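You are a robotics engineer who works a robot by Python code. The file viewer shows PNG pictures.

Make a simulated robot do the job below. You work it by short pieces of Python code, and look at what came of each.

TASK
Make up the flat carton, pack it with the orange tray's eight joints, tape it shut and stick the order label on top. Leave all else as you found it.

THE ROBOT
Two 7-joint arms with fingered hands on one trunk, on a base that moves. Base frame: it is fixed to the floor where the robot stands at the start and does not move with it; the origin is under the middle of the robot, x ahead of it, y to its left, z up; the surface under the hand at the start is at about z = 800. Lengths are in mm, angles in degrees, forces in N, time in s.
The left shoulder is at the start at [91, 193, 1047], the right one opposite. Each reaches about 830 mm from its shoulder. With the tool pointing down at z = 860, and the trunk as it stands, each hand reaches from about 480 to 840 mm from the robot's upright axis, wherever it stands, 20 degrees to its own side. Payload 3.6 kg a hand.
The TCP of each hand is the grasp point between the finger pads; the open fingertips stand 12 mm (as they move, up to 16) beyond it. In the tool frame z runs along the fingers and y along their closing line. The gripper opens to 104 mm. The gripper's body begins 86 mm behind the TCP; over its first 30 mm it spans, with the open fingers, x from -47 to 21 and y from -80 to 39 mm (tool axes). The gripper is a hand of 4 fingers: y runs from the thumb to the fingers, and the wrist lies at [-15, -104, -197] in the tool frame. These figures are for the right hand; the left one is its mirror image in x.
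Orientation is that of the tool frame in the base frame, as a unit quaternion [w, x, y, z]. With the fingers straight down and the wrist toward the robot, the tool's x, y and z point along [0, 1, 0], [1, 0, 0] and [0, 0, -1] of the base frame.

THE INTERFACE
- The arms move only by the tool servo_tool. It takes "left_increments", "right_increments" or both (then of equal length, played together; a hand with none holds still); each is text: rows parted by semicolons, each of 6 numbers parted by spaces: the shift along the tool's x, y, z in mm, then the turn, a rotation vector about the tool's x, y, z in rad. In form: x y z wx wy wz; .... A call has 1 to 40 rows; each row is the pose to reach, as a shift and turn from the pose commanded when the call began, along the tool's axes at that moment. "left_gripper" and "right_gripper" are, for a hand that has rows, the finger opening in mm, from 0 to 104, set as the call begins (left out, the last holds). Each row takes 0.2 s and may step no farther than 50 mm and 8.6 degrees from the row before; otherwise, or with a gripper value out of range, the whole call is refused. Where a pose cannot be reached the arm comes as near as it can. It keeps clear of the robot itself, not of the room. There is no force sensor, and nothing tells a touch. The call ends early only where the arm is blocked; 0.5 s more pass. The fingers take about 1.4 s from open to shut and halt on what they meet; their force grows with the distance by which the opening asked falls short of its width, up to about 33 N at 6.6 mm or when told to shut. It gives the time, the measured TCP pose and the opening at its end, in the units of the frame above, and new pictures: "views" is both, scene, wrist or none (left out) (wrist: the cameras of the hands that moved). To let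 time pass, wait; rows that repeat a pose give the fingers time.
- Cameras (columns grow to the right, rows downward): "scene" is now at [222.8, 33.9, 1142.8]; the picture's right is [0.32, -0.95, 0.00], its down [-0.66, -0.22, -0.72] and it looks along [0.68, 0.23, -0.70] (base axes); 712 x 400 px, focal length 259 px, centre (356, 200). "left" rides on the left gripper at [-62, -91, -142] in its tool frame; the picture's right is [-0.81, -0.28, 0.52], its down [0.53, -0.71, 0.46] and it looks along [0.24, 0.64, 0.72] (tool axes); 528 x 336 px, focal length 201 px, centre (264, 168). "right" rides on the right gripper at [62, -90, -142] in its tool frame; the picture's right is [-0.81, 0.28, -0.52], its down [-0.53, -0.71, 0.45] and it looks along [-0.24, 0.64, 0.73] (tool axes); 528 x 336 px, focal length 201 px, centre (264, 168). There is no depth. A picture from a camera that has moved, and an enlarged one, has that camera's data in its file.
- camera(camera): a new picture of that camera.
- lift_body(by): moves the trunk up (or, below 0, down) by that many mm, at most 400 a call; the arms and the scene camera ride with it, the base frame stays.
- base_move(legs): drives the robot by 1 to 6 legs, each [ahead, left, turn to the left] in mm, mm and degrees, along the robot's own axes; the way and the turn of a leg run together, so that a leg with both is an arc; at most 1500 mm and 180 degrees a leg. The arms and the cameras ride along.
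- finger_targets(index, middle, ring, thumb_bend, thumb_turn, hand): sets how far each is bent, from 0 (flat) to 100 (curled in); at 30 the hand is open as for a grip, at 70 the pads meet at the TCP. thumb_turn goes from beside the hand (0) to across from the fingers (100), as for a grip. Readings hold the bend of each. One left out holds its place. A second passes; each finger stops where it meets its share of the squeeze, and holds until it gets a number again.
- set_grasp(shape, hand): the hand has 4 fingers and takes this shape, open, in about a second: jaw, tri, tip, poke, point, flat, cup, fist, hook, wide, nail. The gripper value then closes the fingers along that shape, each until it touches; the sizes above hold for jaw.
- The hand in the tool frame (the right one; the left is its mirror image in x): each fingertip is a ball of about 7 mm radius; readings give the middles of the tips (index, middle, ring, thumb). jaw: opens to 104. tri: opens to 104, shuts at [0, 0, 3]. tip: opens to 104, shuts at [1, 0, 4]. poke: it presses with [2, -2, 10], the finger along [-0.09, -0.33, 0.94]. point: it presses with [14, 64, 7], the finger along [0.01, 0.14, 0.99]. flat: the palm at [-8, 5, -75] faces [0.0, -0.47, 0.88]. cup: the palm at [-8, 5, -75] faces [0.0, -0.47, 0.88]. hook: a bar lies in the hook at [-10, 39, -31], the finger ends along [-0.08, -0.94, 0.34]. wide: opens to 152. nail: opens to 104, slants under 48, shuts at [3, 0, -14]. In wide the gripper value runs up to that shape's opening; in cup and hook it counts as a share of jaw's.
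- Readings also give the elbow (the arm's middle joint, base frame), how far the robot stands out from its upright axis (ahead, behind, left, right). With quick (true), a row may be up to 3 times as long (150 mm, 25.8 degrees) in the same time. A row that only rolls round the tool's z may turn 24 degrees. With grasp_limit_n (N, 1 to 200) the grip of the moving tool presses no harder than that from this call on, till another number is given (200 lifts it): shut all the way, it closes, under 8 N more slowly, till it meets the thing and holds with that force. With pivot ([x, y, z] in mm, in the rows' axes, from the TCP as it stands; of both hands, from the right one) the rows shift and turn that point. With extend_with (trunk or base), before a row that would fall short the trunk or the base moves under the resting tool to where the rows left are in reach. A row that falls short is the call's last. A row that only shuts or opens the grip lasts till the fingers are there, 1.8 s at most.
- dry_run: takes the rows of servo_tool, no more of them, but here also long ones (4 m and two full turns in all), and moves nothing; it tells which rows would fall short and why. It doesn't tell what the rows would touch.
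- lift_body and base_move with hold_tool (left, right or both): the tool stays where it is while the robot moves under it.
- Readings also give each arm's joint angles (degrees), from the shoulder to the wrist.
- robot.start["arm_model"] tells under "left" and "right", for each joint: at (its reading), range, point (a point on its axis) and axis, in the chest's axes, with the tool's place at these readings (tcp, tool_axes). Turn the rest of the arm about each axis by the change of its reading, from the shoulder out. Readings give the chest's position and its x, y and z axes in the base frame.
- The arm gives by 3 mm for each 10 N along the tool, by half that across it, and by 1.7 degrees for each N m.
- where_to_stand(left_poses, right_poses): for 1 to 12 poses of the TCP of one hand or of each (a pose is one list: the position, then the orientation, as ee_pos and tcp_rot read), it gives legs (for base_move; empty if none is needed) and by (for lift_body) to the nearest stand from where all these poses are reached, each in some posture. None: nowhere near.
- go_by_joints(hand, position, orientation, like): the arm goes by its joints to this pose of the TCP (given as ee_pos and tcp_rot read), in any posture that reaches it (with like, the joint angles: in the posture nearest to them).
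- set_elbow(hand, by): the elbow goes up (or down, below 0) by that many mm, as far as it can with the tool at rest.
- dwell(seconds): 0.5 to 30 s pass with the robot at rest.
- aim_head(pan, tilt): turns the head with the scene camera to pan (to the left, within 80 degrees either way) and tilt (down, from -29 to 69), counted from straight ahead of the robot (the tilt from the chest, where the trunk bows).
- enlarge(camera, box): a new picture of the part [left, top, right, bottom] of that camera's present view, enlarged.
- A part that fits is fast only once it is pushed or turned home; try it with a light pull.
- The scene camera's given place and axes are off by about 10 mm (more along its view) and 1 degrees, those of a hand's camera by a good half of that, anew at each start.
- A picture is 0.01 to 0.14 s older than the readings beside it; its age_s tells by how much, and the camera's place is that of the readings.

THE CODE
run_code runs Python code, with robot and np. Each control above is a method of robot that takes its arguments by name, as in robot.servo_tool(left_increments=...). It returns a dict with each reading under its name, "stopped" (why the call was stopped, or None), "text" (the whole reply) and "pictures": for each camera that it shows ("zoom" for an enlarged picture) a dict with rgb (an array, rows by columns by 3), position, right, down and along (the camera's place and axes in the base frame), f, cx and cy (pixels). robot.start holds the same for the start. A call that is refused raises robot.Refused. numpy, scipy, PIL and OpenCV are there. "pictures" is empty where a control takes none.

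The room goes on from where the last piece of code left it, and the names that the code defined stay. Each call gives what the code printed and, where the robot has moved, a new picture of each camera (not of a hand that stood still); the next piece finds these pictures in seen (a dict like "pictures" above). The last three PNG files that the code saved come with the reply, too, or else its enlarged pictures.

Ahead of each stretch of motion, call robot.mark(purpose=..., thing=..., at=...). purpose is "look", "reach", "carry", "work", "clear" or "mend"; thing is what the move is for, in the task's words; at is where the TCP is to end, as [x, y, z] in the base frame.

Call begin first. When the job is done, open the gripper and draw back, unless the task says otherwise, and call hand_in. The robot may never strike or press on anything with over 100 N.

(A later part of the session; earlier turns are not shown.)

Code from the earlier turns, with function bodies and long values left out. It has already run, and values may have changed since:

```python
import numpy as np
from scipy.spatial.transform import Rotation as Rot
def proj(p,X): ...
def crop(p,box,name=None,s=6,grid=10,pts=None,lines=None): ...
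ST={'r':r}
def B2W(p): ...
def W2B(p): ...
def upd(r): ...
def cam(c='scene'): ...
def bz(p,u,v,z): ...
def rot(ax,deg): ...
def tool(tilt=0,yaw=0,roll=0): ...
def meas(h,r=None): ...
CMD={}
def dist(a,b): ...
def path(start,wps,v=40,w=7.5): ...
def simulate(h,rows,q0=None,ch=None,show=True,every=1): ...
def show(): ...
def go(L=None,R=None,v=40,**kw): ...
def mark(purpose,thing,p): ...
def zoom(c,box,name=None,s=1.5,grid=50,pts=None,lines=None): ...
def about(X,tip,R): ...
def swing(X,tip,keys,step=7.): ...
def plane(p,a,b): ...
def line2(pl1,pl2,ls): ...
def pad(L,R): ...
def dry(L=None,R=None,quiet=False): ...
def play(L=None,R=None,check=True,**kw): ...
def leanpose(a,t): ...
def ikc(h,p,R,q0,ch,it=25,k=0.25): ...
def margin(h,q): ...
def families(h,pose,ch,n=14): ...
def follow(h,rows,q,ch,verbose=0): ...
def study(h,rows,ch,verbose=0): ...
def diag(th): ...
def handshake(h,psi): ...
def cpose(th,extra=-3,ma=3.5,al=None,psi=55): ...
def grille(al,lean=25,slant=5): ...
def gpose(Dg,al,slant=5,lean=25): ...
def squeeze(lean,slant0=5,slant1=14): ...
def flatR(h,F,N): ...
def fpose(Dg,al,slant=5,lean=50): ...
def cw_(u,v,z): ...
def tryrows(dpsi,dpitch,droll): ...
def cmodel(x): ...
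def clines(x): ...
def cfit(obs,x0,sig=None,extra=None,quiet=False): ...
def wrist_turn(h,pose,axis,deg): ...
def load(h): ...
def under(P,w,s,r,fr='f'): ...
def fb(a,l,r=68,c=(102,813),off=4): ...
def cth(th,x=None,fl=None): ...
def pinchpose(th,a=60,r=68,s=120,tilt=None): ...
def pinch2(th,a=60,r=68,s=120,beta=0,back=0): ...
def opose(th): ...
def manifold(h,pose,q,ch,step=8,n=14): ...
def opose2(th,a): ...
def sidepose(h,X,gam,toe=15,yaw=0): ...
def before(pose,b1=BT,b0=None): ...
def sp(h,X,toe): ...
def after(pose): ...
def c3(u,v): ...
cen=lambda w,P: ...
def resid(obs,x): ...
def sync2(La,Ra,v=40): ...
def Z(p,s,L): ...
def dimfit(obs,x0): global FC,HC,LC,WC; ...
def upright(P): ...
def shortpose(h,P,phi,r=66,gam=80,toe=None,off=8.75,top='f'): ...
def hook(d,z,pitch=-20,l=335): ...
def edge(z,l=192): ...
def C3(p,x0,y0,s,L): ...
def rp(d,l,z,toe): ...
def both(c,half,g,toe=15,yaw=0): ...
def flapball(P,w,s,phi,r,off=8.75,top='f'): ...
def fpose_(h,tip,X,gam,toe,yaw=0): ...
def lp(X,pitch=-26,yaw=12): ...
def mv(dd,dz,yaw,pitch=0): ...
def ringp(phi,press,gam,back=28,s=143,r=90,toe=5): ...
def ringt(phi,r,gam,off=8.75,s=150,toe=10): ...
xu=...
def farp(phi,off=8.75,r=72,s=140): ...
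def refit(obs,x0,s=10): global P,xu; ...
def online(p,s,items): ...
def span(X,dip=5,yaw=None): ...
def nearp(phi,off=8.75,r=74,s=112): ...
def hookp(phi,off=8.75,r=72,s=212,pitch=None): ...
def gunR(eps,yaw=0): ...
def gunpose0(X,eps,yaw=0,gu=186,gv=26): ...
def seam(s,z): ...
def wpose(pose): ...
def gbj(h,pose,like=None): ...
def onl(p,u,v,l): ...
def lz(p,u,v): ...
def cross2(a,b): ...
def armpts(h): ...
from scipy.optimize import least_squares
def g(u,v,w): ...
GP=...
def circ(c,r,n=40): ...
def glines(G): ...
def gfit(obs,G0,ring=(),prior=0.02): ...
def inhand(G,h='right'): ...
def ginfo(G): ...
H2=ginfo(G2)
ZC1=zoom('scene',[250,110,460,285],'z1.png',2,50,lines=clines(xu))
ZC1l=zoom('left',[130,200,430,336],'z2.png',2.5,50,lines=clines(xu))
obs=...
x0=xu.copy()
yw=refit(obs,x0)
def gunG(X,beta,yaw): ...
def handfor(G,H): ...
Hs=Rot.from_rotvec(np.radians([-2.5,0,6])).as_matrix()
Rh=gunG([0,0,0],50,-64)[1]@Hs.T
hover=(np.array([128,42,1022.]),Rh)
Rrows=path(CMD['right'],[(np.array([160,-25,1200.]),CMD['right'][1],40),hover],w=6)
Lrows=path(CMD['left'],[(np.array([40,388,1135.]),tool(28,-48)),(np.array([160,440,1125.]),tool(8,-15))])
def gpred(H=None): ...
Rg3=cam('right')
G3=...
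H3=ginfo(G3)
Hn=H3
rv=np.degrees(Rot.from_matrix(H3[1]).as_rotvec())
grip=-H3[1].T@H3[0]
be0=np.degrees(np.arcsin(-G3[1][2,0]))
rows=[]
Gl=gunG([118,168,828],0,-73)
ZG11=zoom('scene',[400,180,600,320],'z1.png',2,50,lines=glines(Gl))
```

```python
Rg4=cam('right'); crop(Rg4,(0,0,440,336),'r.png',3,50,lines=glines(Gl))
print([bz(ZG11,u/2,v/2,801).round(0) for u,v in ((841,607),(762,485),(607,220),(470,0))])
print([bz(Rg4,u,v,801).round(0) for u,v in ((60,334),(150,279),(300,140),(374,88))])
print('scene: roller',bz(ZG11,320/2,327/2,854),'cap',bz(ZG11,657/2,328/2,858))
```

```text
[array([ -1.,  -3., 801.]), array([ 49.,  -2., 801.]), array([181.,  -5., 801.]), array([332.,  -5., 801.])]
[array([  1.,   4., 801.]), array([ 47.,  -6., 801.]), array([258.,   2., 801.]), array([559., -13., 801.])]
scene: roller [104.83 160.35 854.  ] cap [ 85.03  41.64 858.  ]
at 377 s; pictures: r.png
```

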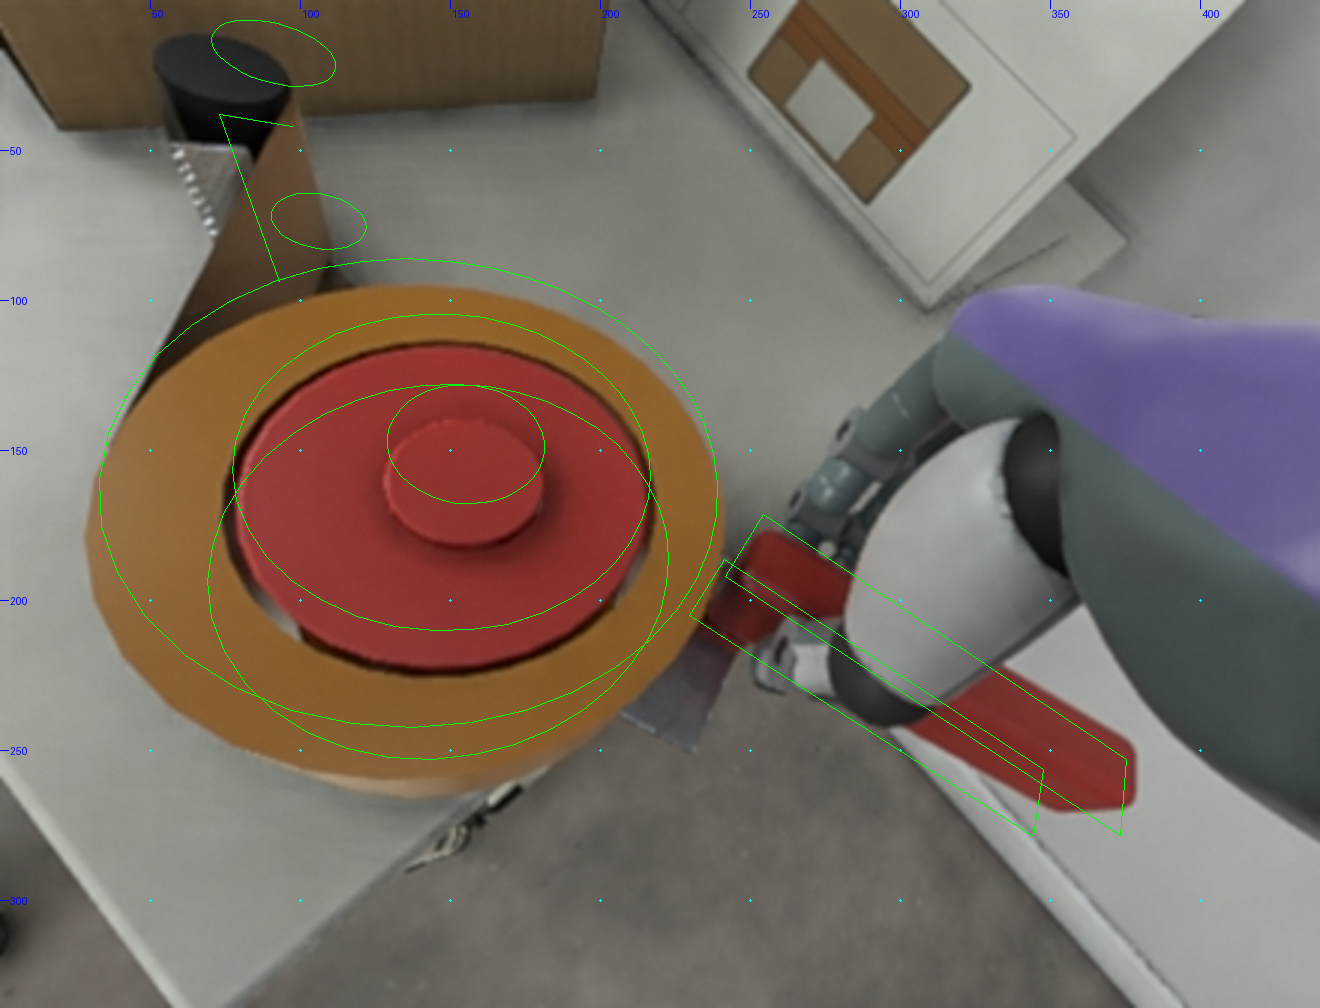

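```python
p,R=CMD['right']
mark('carry','tape gun',p+[0,17,0])
go(R=[(p+[0,17,0.5],R,9)])
mark('clear','tape gun',CMD['right'][0])
play(None,[CMD['right']],gr=70,check=False); show()
Rg5=cam('right'); ZG12=zoom('scene',[400,180,600,320],'z1.png',2,50); crop(Rg5,(0,0,440,336),'r.png',3,50)
```

```text
left [ 159.5   441.43 1126.7 ] off [-0.5   1.43  1.7 ] 0.2 deg w 103.7 q [ 103.   31.  -42.  113.   53. -102.   43.] elb [ -38.  693. 1118.]
right [138.86  -4.   826.4 ] off [-0.33  0.3  -0.02] 0.2 deg w 68.3 q [ 44.  46.  -1.  91.  63. -77. -19.] elb [-209.  -63.  969.]
base [-377.78  350.56    1.17] lift 127.0 t 379.1
at 379 s; pictures: scene, right, z1.png, r.png
```

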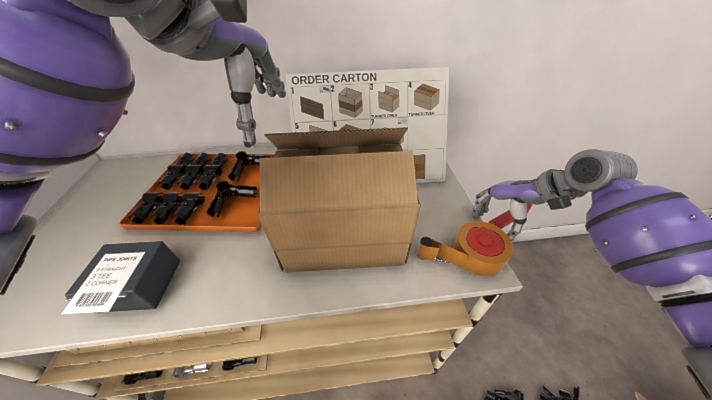

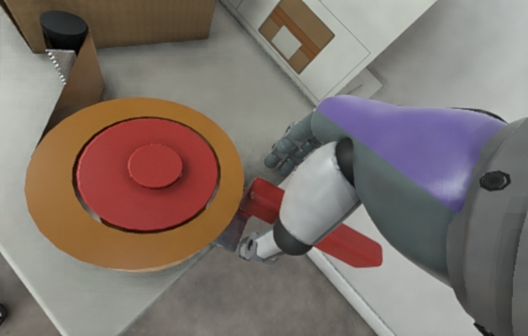

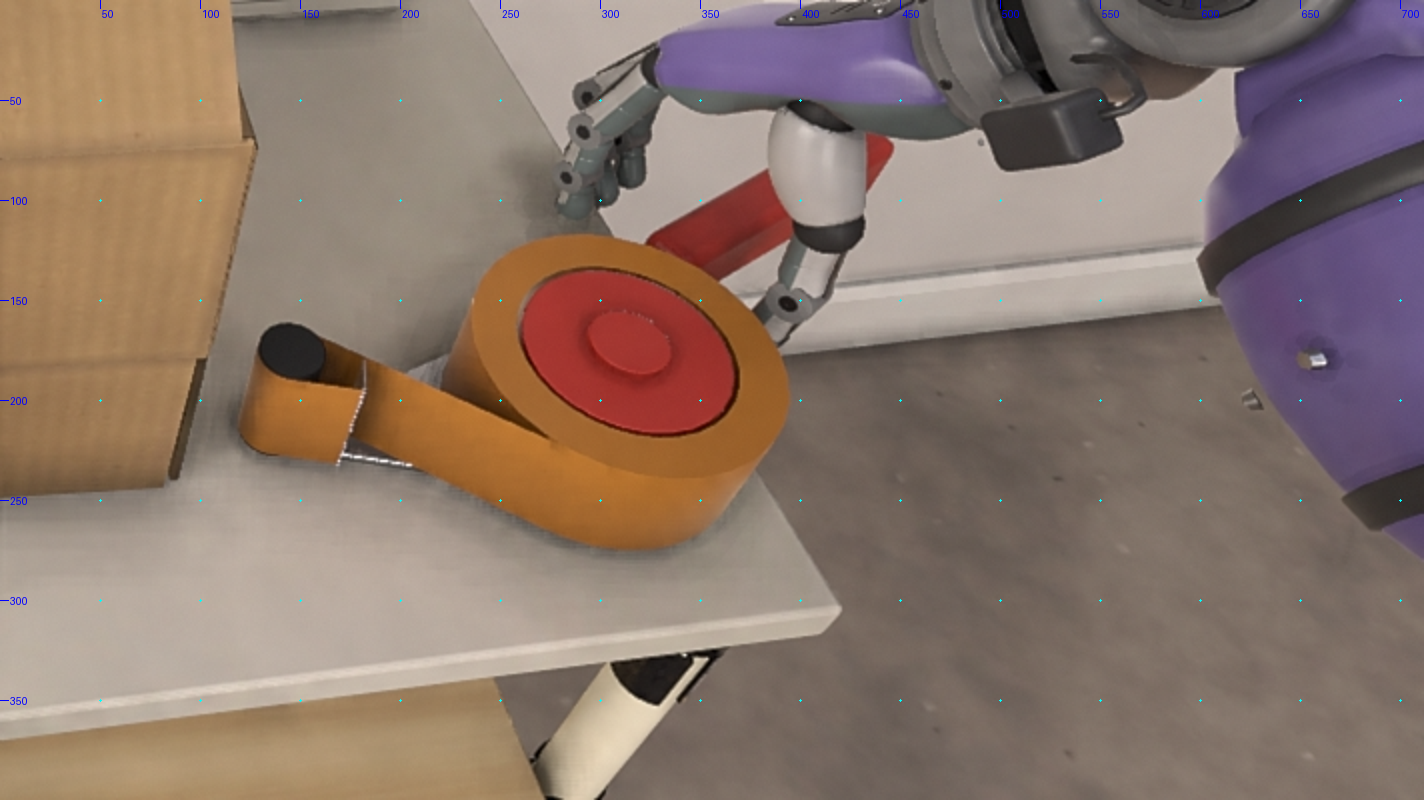

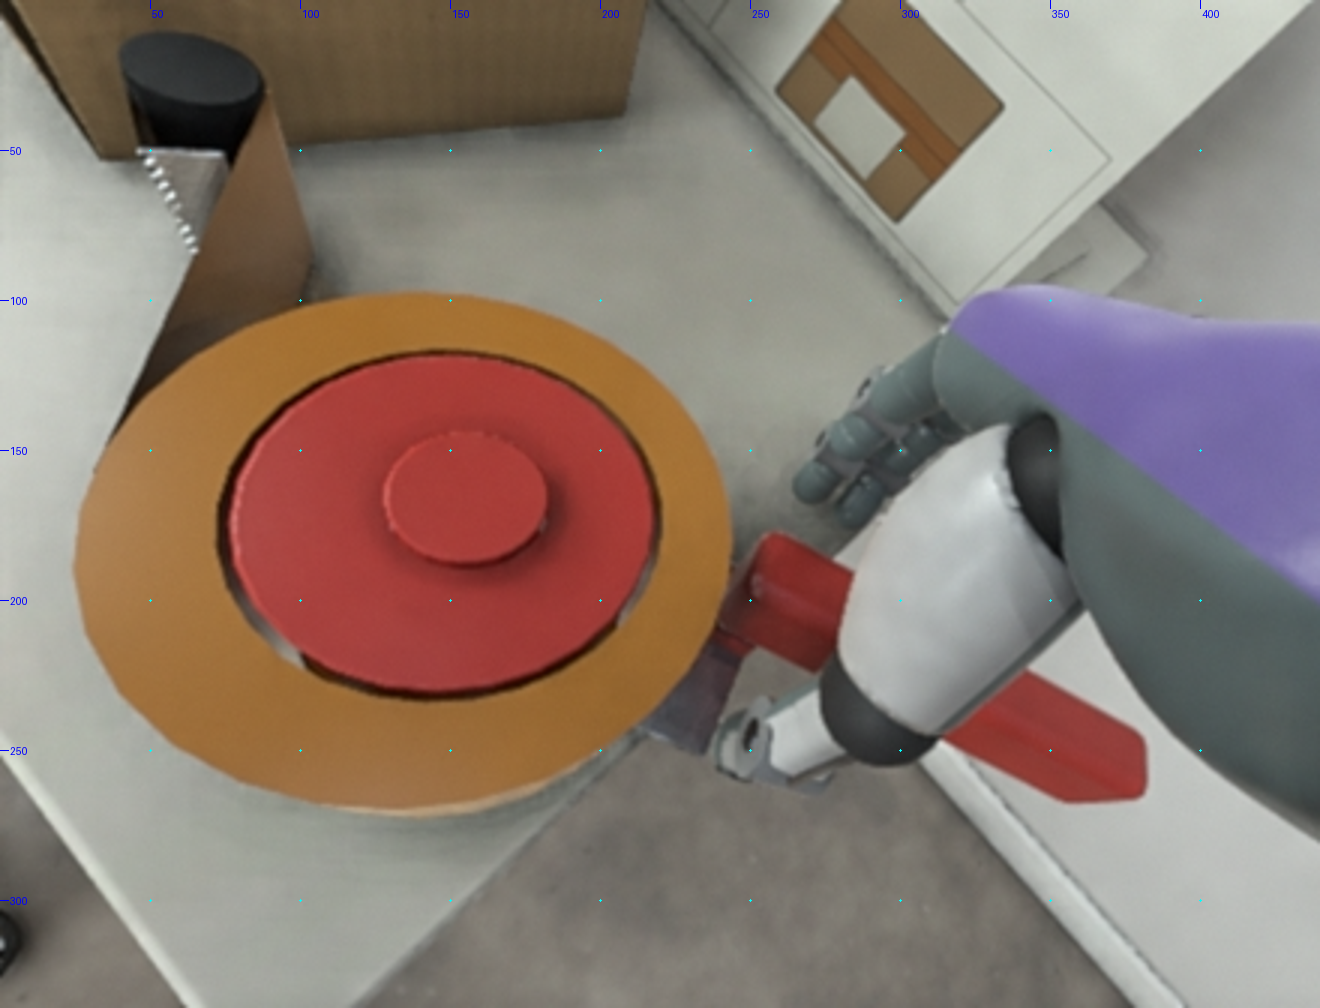

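```python
def gflat(obs,x0,ring=()):
    def mk(x): return gunG([x[0],x[1],828],0,x[2])
    def f(x):
        G=mk(x); o=[]
        for p,k,u,v in obs:
            X=B2W(G[0]+G[1]@GP[k]); o+=list((proj(p,X)-[u,v])*np.linalg.norm(X-p['position'])/p['f'])
        return o
    s=least_squares(f,x0,loss='soft_l1',f_scale=2); print(s.x.round(1),'resid',np.round(s.fun)); return mk(s.x),s.x
G5,x5=gflat(Z(Rg5,3,[('roller',190,68),('bladeT',139,150),('rootT',225,153),('bladeB',195,252),('cap',466,495),('hsTL',775,534),('heTL',1143,735),('heBR',1070,802),('plate',704,752)]),[105,178,-70])
gflat(Z(ZG12,2,[('roller',292,351),('cap',630,342),('bladeB',339,463)]),x5)
HP=np.array([-11,2,-58.6])
def powerpose(G,u=232,dF=0,dN=0):
    F=G[1][:,1]; N=G[1][:,2]; return about(G[0]+G[1]@g(u,37.5,0)+dF*F+dN*N,HP,flatR('right',F,N))
pw=powerpose(G5); ab=powerpose(G5,dF=8,dN=-108); print(pw[0],ab[0])
p,R=CMD['right']; rows=path(CMD['right'],[(p+[2,-12,42],R,25),ab]); o=simulate('right',rows+path(ab,[pw]),every=3); print(dry(None,rows+[pw]))
mark('reach','tape gun',pw[0])
play(None,rows); upd(robot.set_grasp(shape='hook',hand='right')); show(); print(ST['r']['right_fingertips'],ST['r']['right_bend'])
ZH=zoom('scene',[440,130,640,290],'z1.png',2,50); Rg6=cam('right'); crop(Rg6,(0,0,528,336),'r.png',2.5,50,lines=glines(G5))
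```

```text
[ 95.5 176.8 -66.2] resid [ 1.  1. -0. -1. -1.  0. 11. 26.  1. -1. -1.  1. -3. -2. -2. -1. -6.  8.]
[ 96.3 173.6 -66.8] resid [ 0. -0.  1. -1. -1.  1.]
[173.87 -30.14 775.37] [181.19 -26.92 883.37]
0 [140. -10. 847.] err 0 0 q [ 46.  47.   0.  91.  64. -79. -18.] elb [-208.  -68.  976.] wr [  72.  -80. 1049.]
3 [157. -21. 874.] err 0 0 q [ 40.  47.   9.  94.  68. -71. -24.] elb [-229.  -68.  967.] wr [  46.  -99. 1052.]
6 [181. -27. 883.] err 0 0 q [ 33.  39.  19.  94.  76. -56. -41.] elb [-252.  -41.  935.] wr [  18. -115. 1008.]
9 [174. -30. 775.] err 0 0 q [ 32.  31.  18.  79.  82. -51. -62.] elb [-257.   -9.  909.] wr [  10. -118.  900.]
every row is in reach
True
left [ 159.41  441.39 1126.6 ] off [-0.59  1.39  1.6 ] 0.2 deg w 103.7 q [ 103.   31.  -42.  113.   53. -102.   43.] elb [ -38.  693. 1118.]
right [179.8  -25.61 884.2 ] off [-1.39  1.31  0.83] 0.3 deg w 39.9 q [ 33.  39.  19.  94.  76. -56. -41.] elb [-253.  -43.  936.]
base [-377.78  350.56    1.17] lift 127.0 t 382.6
[[8.1, 34.0, -17.6], [-11.8, 37.6, -8.9], [-28.1, 34.1, -13.8], [49.0, 48.3, -42.2]] [58.0, 51.0, 55.0, 77.0, 18.0]
at 383 s; pictures: scene, right, z1.png, r.png
```

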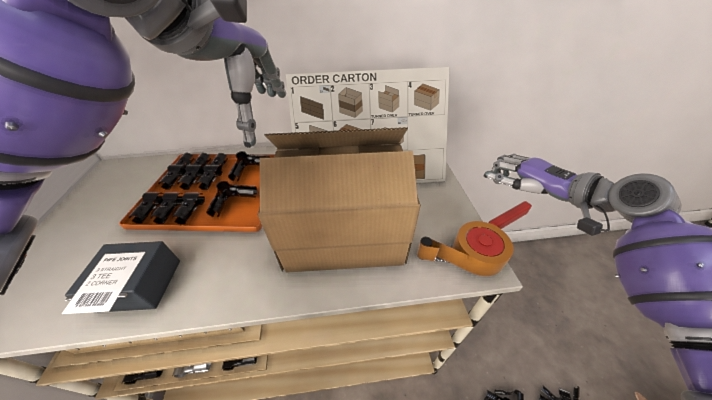

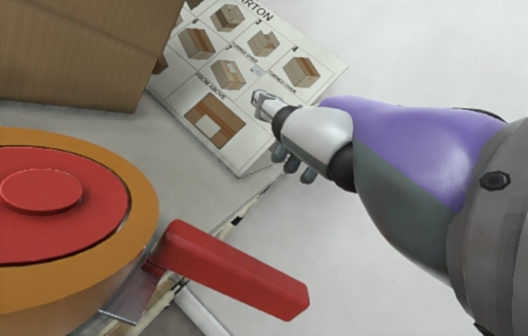

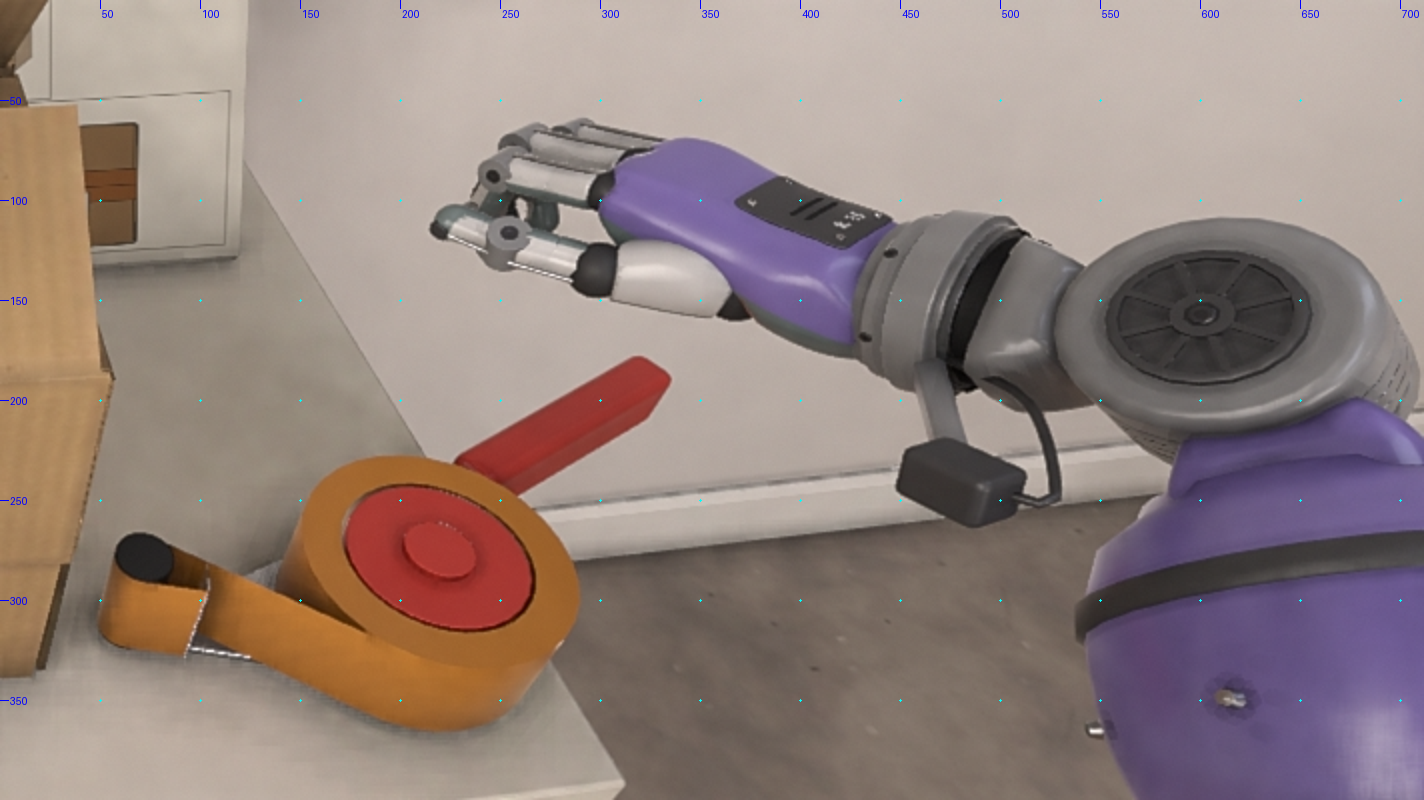

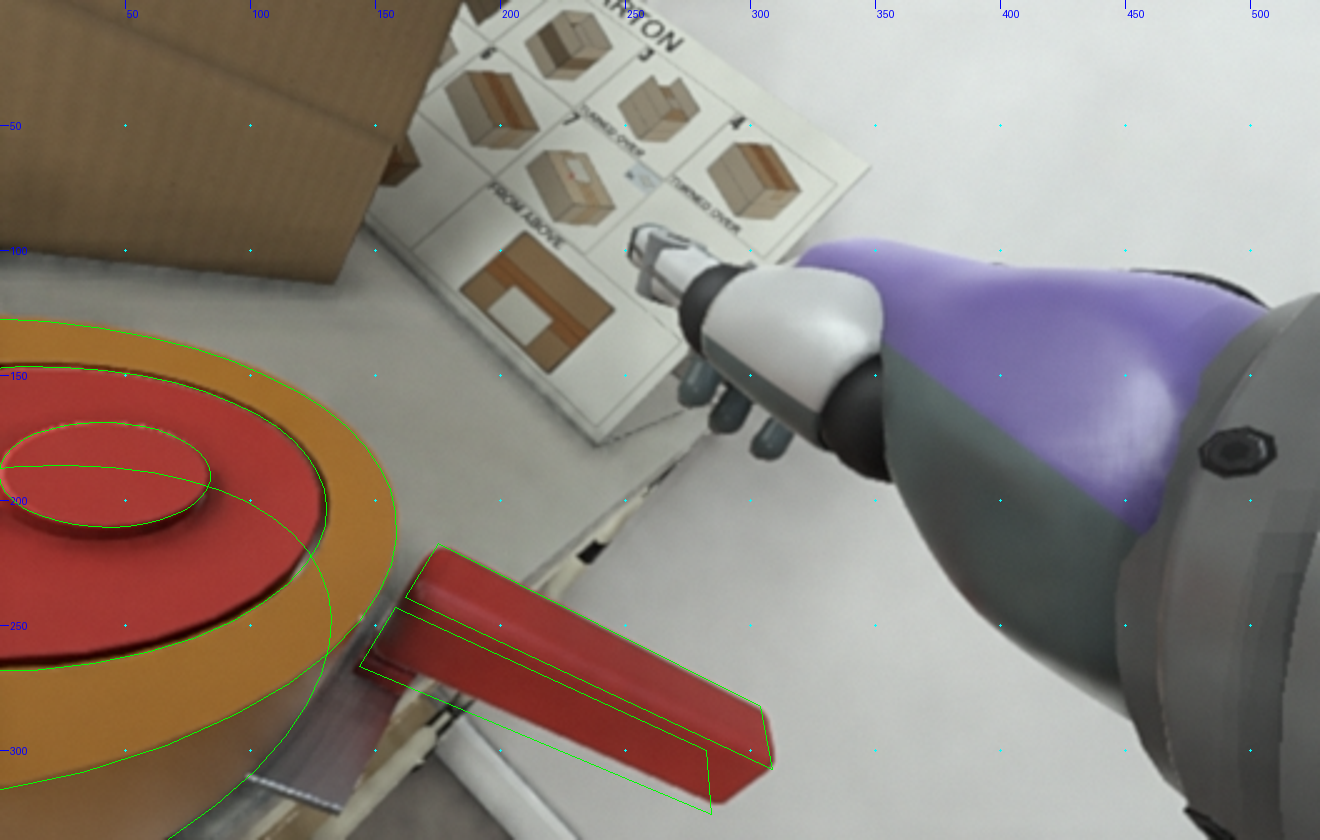

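```python
upd(robot.finger_targets(thumb_turn=100,thumb_bend=18,hand='right')); print(ST['r']['right_fingertips'],ST['r']['right_bend'])
def FN(t): t=np.array(t,float); return np.array([t[0],0.88*(t[1]-5)+0.47*(t[2]+75),-0.47*(t[1]-5)+0.88*(t[2]+75)]).round(0)
print([FN(t) for t in ST['r']['right_fingertips']])
pw=powerpose(G5,u=239,dF=-4,dN=-2); mid=powerpose(G5,u=239,dF=-2,dN=-22)
if ST['r']['right_bend'][4]>90:
    go(R=[(mid[0],mid[1],30)]); show()
    ZH=zoom('scene',[460,170,620,290],'z1.png',2,50,lines=glines(G5)); Rg6=cam('right'); crop(Rg6,(0,0,528,336),'r.png',2.5,50,lines=glines(G5))
```

```text
[[7.4, 34.2, -15.5], [-10.1, 37.1, -10.4], [-27.6, 31.1, -15.8], [73.6, -60.4, -25.8]] [59.0, 53.0, 58.0, 23.0, 40.0]
[array([ 7., 54., 39.]), array([-10.,  59.,  42.]), array([-28.,  51.,  40.]), array([ 74., -34.,  74.])]
at 384 s; pictures: scene, right
```

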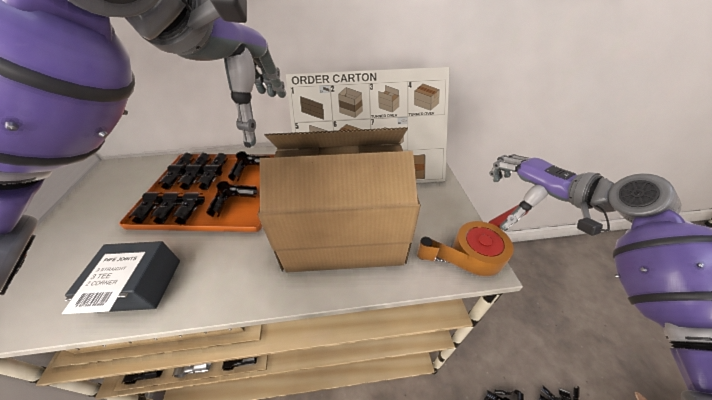

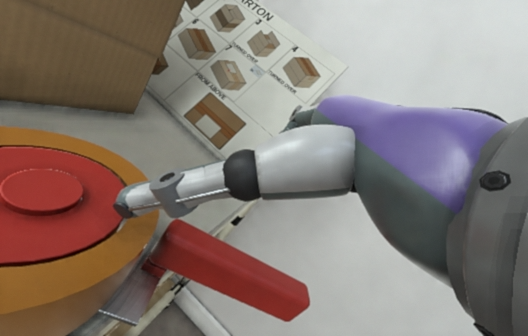

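```python
upd(robot.finger_targets(thumb_turn=100,thumb_bend=18,hand='right')); print(ST['r']['right_fingertips'],ST['r']['right_bend'])
print([FN(t) for t in ST['r']['right_fingertips']])
if ST['r']['right_bend'][4]>90:
    go(R=[(mid[0],mid[1],30)]); show()
    ZH=zoom('scene',[460,170,620,290],'z1.png',2,50,lines=glines(G5)); Rg6=cam('right'); crop(Rg6,(0,0,528,336),'r.png',2.5,50,lines=glines(G5))
```

```text
[[7.4, 34.2, -15.5], [-10.1, 37.1, -10.4], [-27.6, 31.1, -15.8], [4.0, -69.9, -3.5]] [59.0, 53.0, 58.0, 16.0, 95.0]
[array([ 7., 54., 39.]), array([-10.,  59.,  42.]), array([-28.,  51.,  40.]), array([  4., -32.,  98.])]
left [ 159.41  441.39 1126.7 ] off [-0.59  1.39  1.7 ] 0.2 deg w 103.7 q [ 103.   31.  -42.  113.   53. -102.   43.] elb [ -38.  693. 1118.]
right [173.37 -36.96 799.2 ] off [-1.49  0.4   1.83] 0.2 deg w 89.5 q [ 31.  34.  18.  82.  82. -52. -58.] elb [-260.  -21.  914.]
base [-377.78  350.56    1.17] lift 127.0 t 386.3
at 386 s; pictures: scene, right, z1.png, r.png
```

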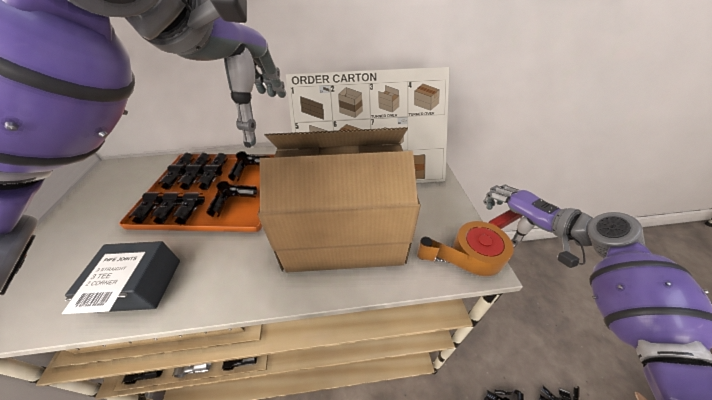

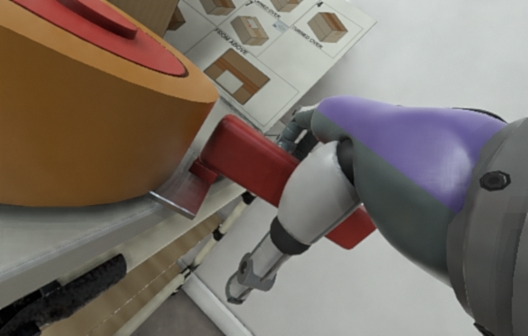

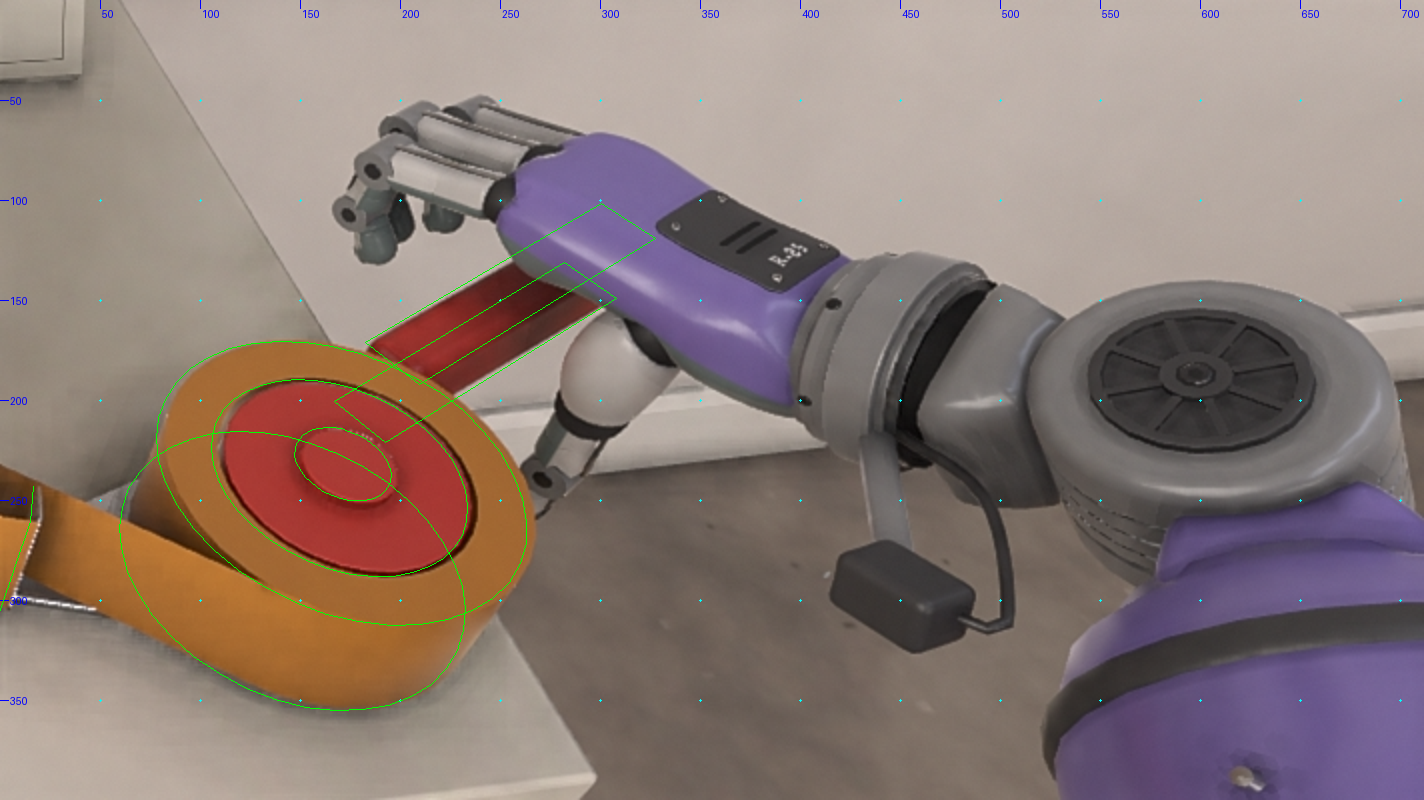

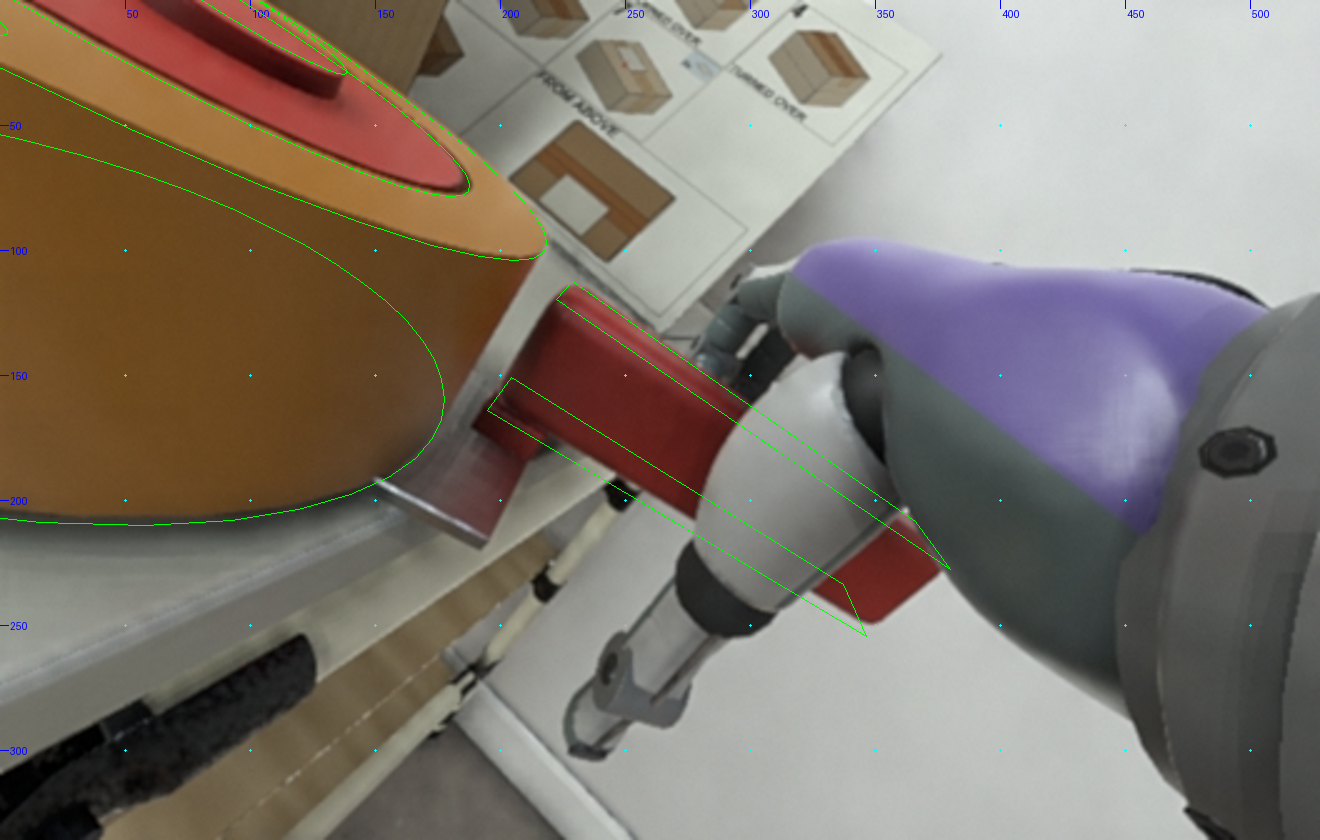

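```python
pw=powerpose(G5,u=239,dF=-4,dN=0)
mark('reach','tape gun',pw[0])
go(R=[(pw[0],pw[1],12)])
upd(robot.finger_targets(index=100,middle=100,ring=100,hand='right')); print([FN(t) for t in ST['r']['right_fingertips']],ST['r']['right_bend']); show()
ZH=zoom('scene',[410,170,620,300],'z1.png',2,50,lines=glines(G5)); Rg6=cam('right'); crop(Rg6,(0,0,528,336),'r.png',2.5,50,lines=glines(G5))
```

```text
[array([ 6., 14., 37.]), array([-9., 15., 41.]), array([-25.,  10.,  38.]), array([ -0., -33.,  99.])] [86.0, 84.0, 85.0, 18.0, 99.0]
left [ 159.5   441.43 1126.6 ] off [-0.5   1.43  1.6 ] 0.2 deg w 103.7 q [ 103.   31.  -42.  113.   53. -102.   43.] elb [ -38.  693. 1118.]
right [172.34 -37.65 774.8 ] off [-0.69  0.51 -0.57] 0.3 deg w 62.0 q [ 32.  32.  18.  78.  83. -51. -63.] elb [-256.  -10.  911.]
base [-377.78  350.56    1.18] lift 127.0 t 388.2
at 388 s; pictures: scene, right, z1.png, r.png
```

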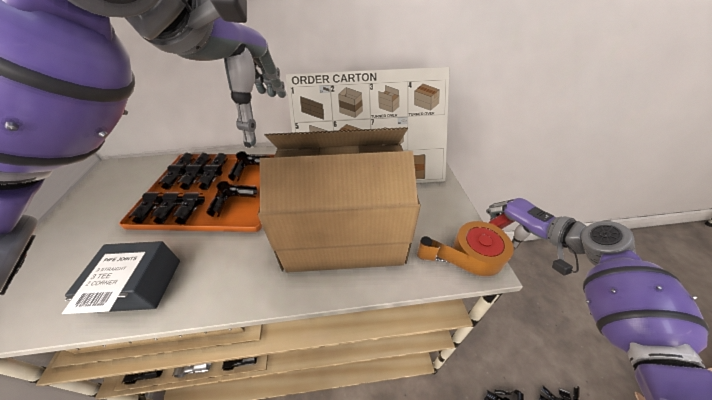

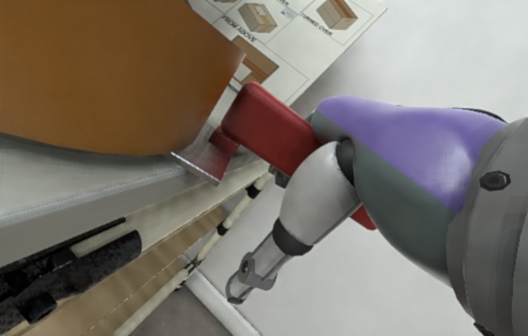

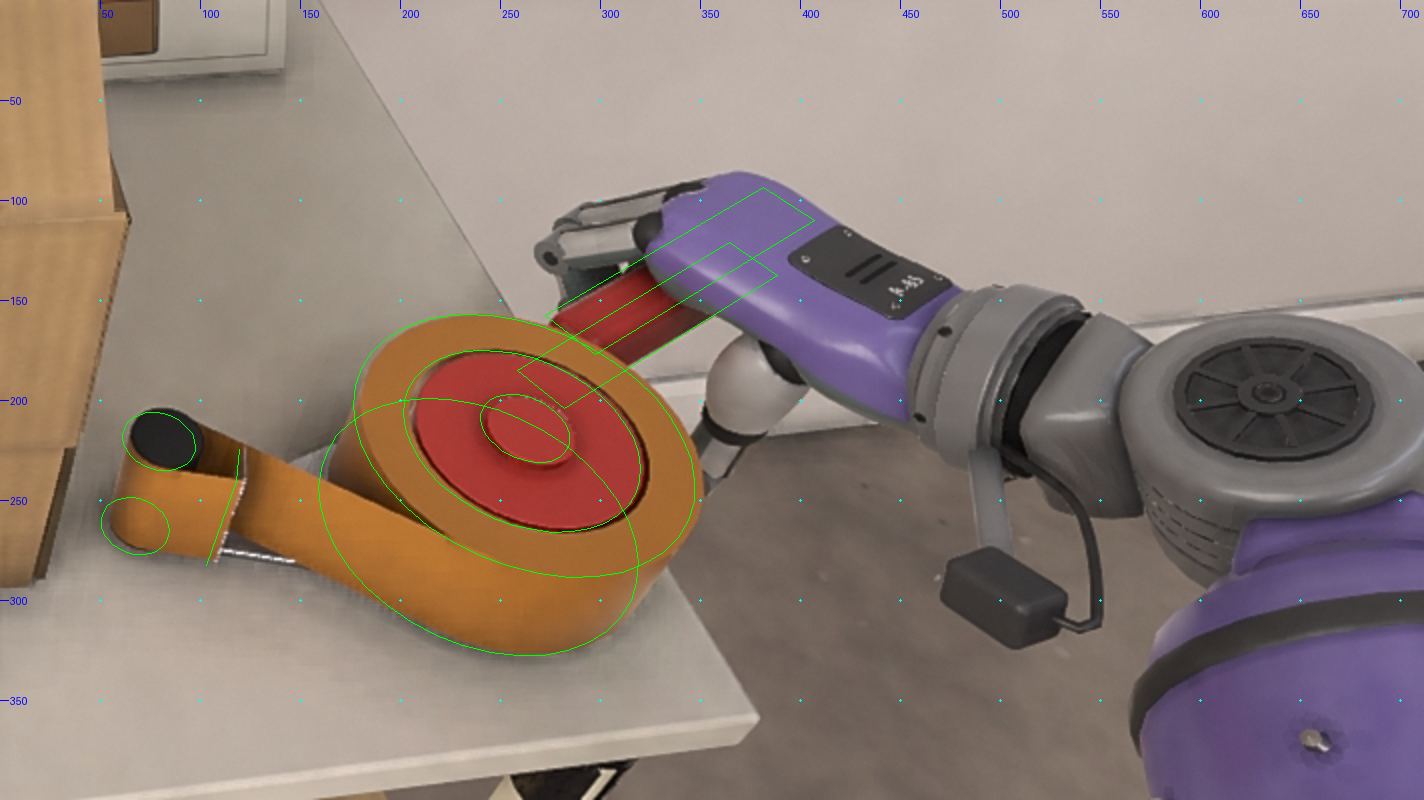

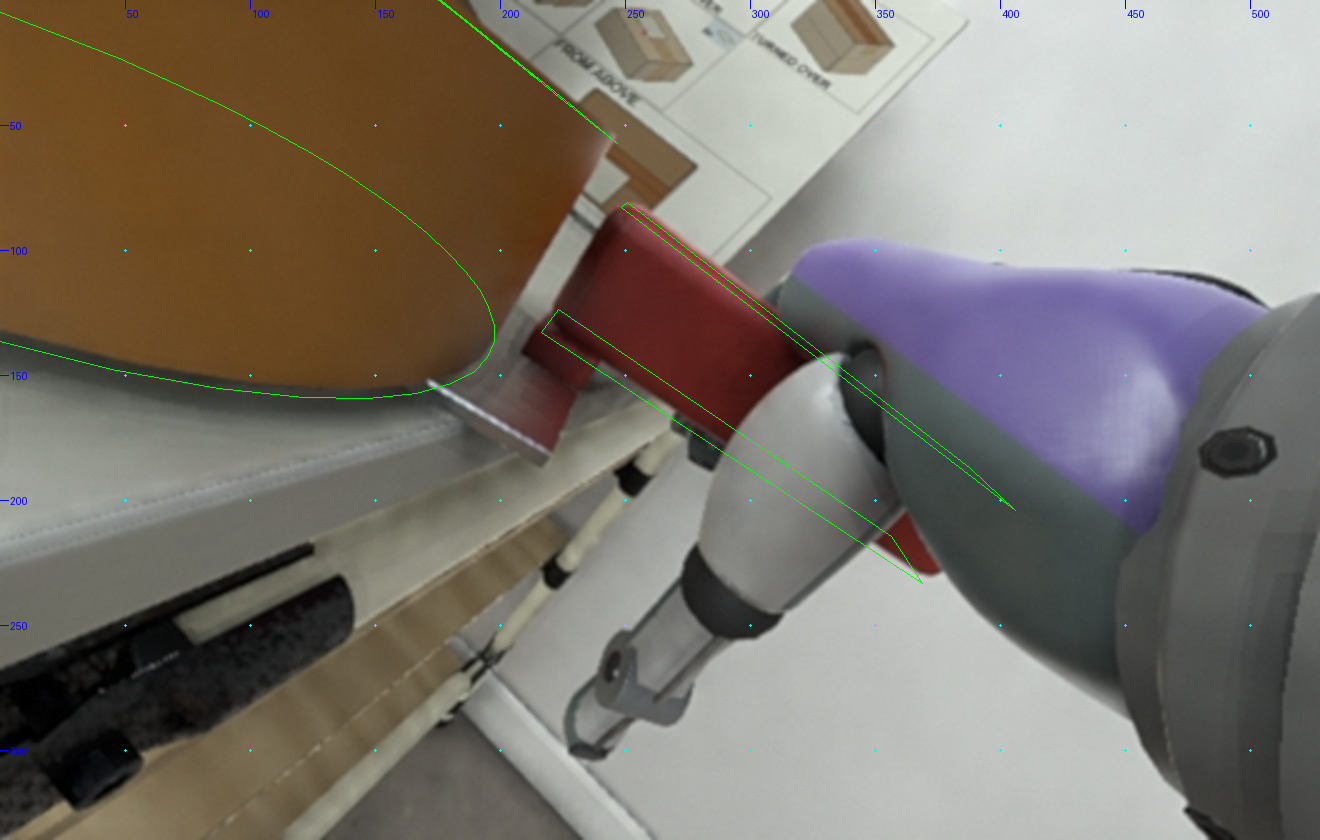

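```python
upd(robot.finger_targets(index=100,middle=100,ring=100,thumb_bend=100,thumb_turn=100,hand='right')); print([FN(t) for t in ST['r']['right_fingertips']],ST['r']['right_bend'])
upd(robot.dwell(seconds=0.7)); print([FN(t) for t in ST['r']['right_fingertips']],ST['r']['right_bend']); show()
ZH=zoom('scene',[410,170,620,300],'z1.png',2,50,lines=glines(G5)); Rg6=cam('right'); crop(Rg6,(0,0,528,336),'r.png',2.5,50,lines=glines(G5))
```

```text
[array([ 6.,  3., 31.]), array([-10.,  -1.,  32.]), array([-22.,  -3.,  32.]), array([ 3., 37., 46.])] [92.0, 94.0, 91.0, 81.0, 100.0]
[array([ 6.,  2., 32.]), array([-10.,  -2.,  32.]), array([-22.,  -3.,  32.]), array([ 1., 36., 43.])] [92.0, 94.0, 91.0, 83.0, 99.0]
left [ 159.5   441.43 1126.6 ] off [-0.5   1.43  1.6 ] 0.2 deg w 103.7 q [ 103.   31.  -42.  113.   53. -102.   43.] elb [ -38.  693. 1118.]
right [172.25 -38.   775.  ] off [-0.77  0.16 -0.37] 0.3 deg w 20.4 q [ 32.  32.  18.  78.  84. -51. -64.] elb [-256.  -10.  912.]
base [-377.78  350.56    1.18] lift 127.0 t 390.3
at 390 s; pictures: scene, right, z1.png, r.png
```

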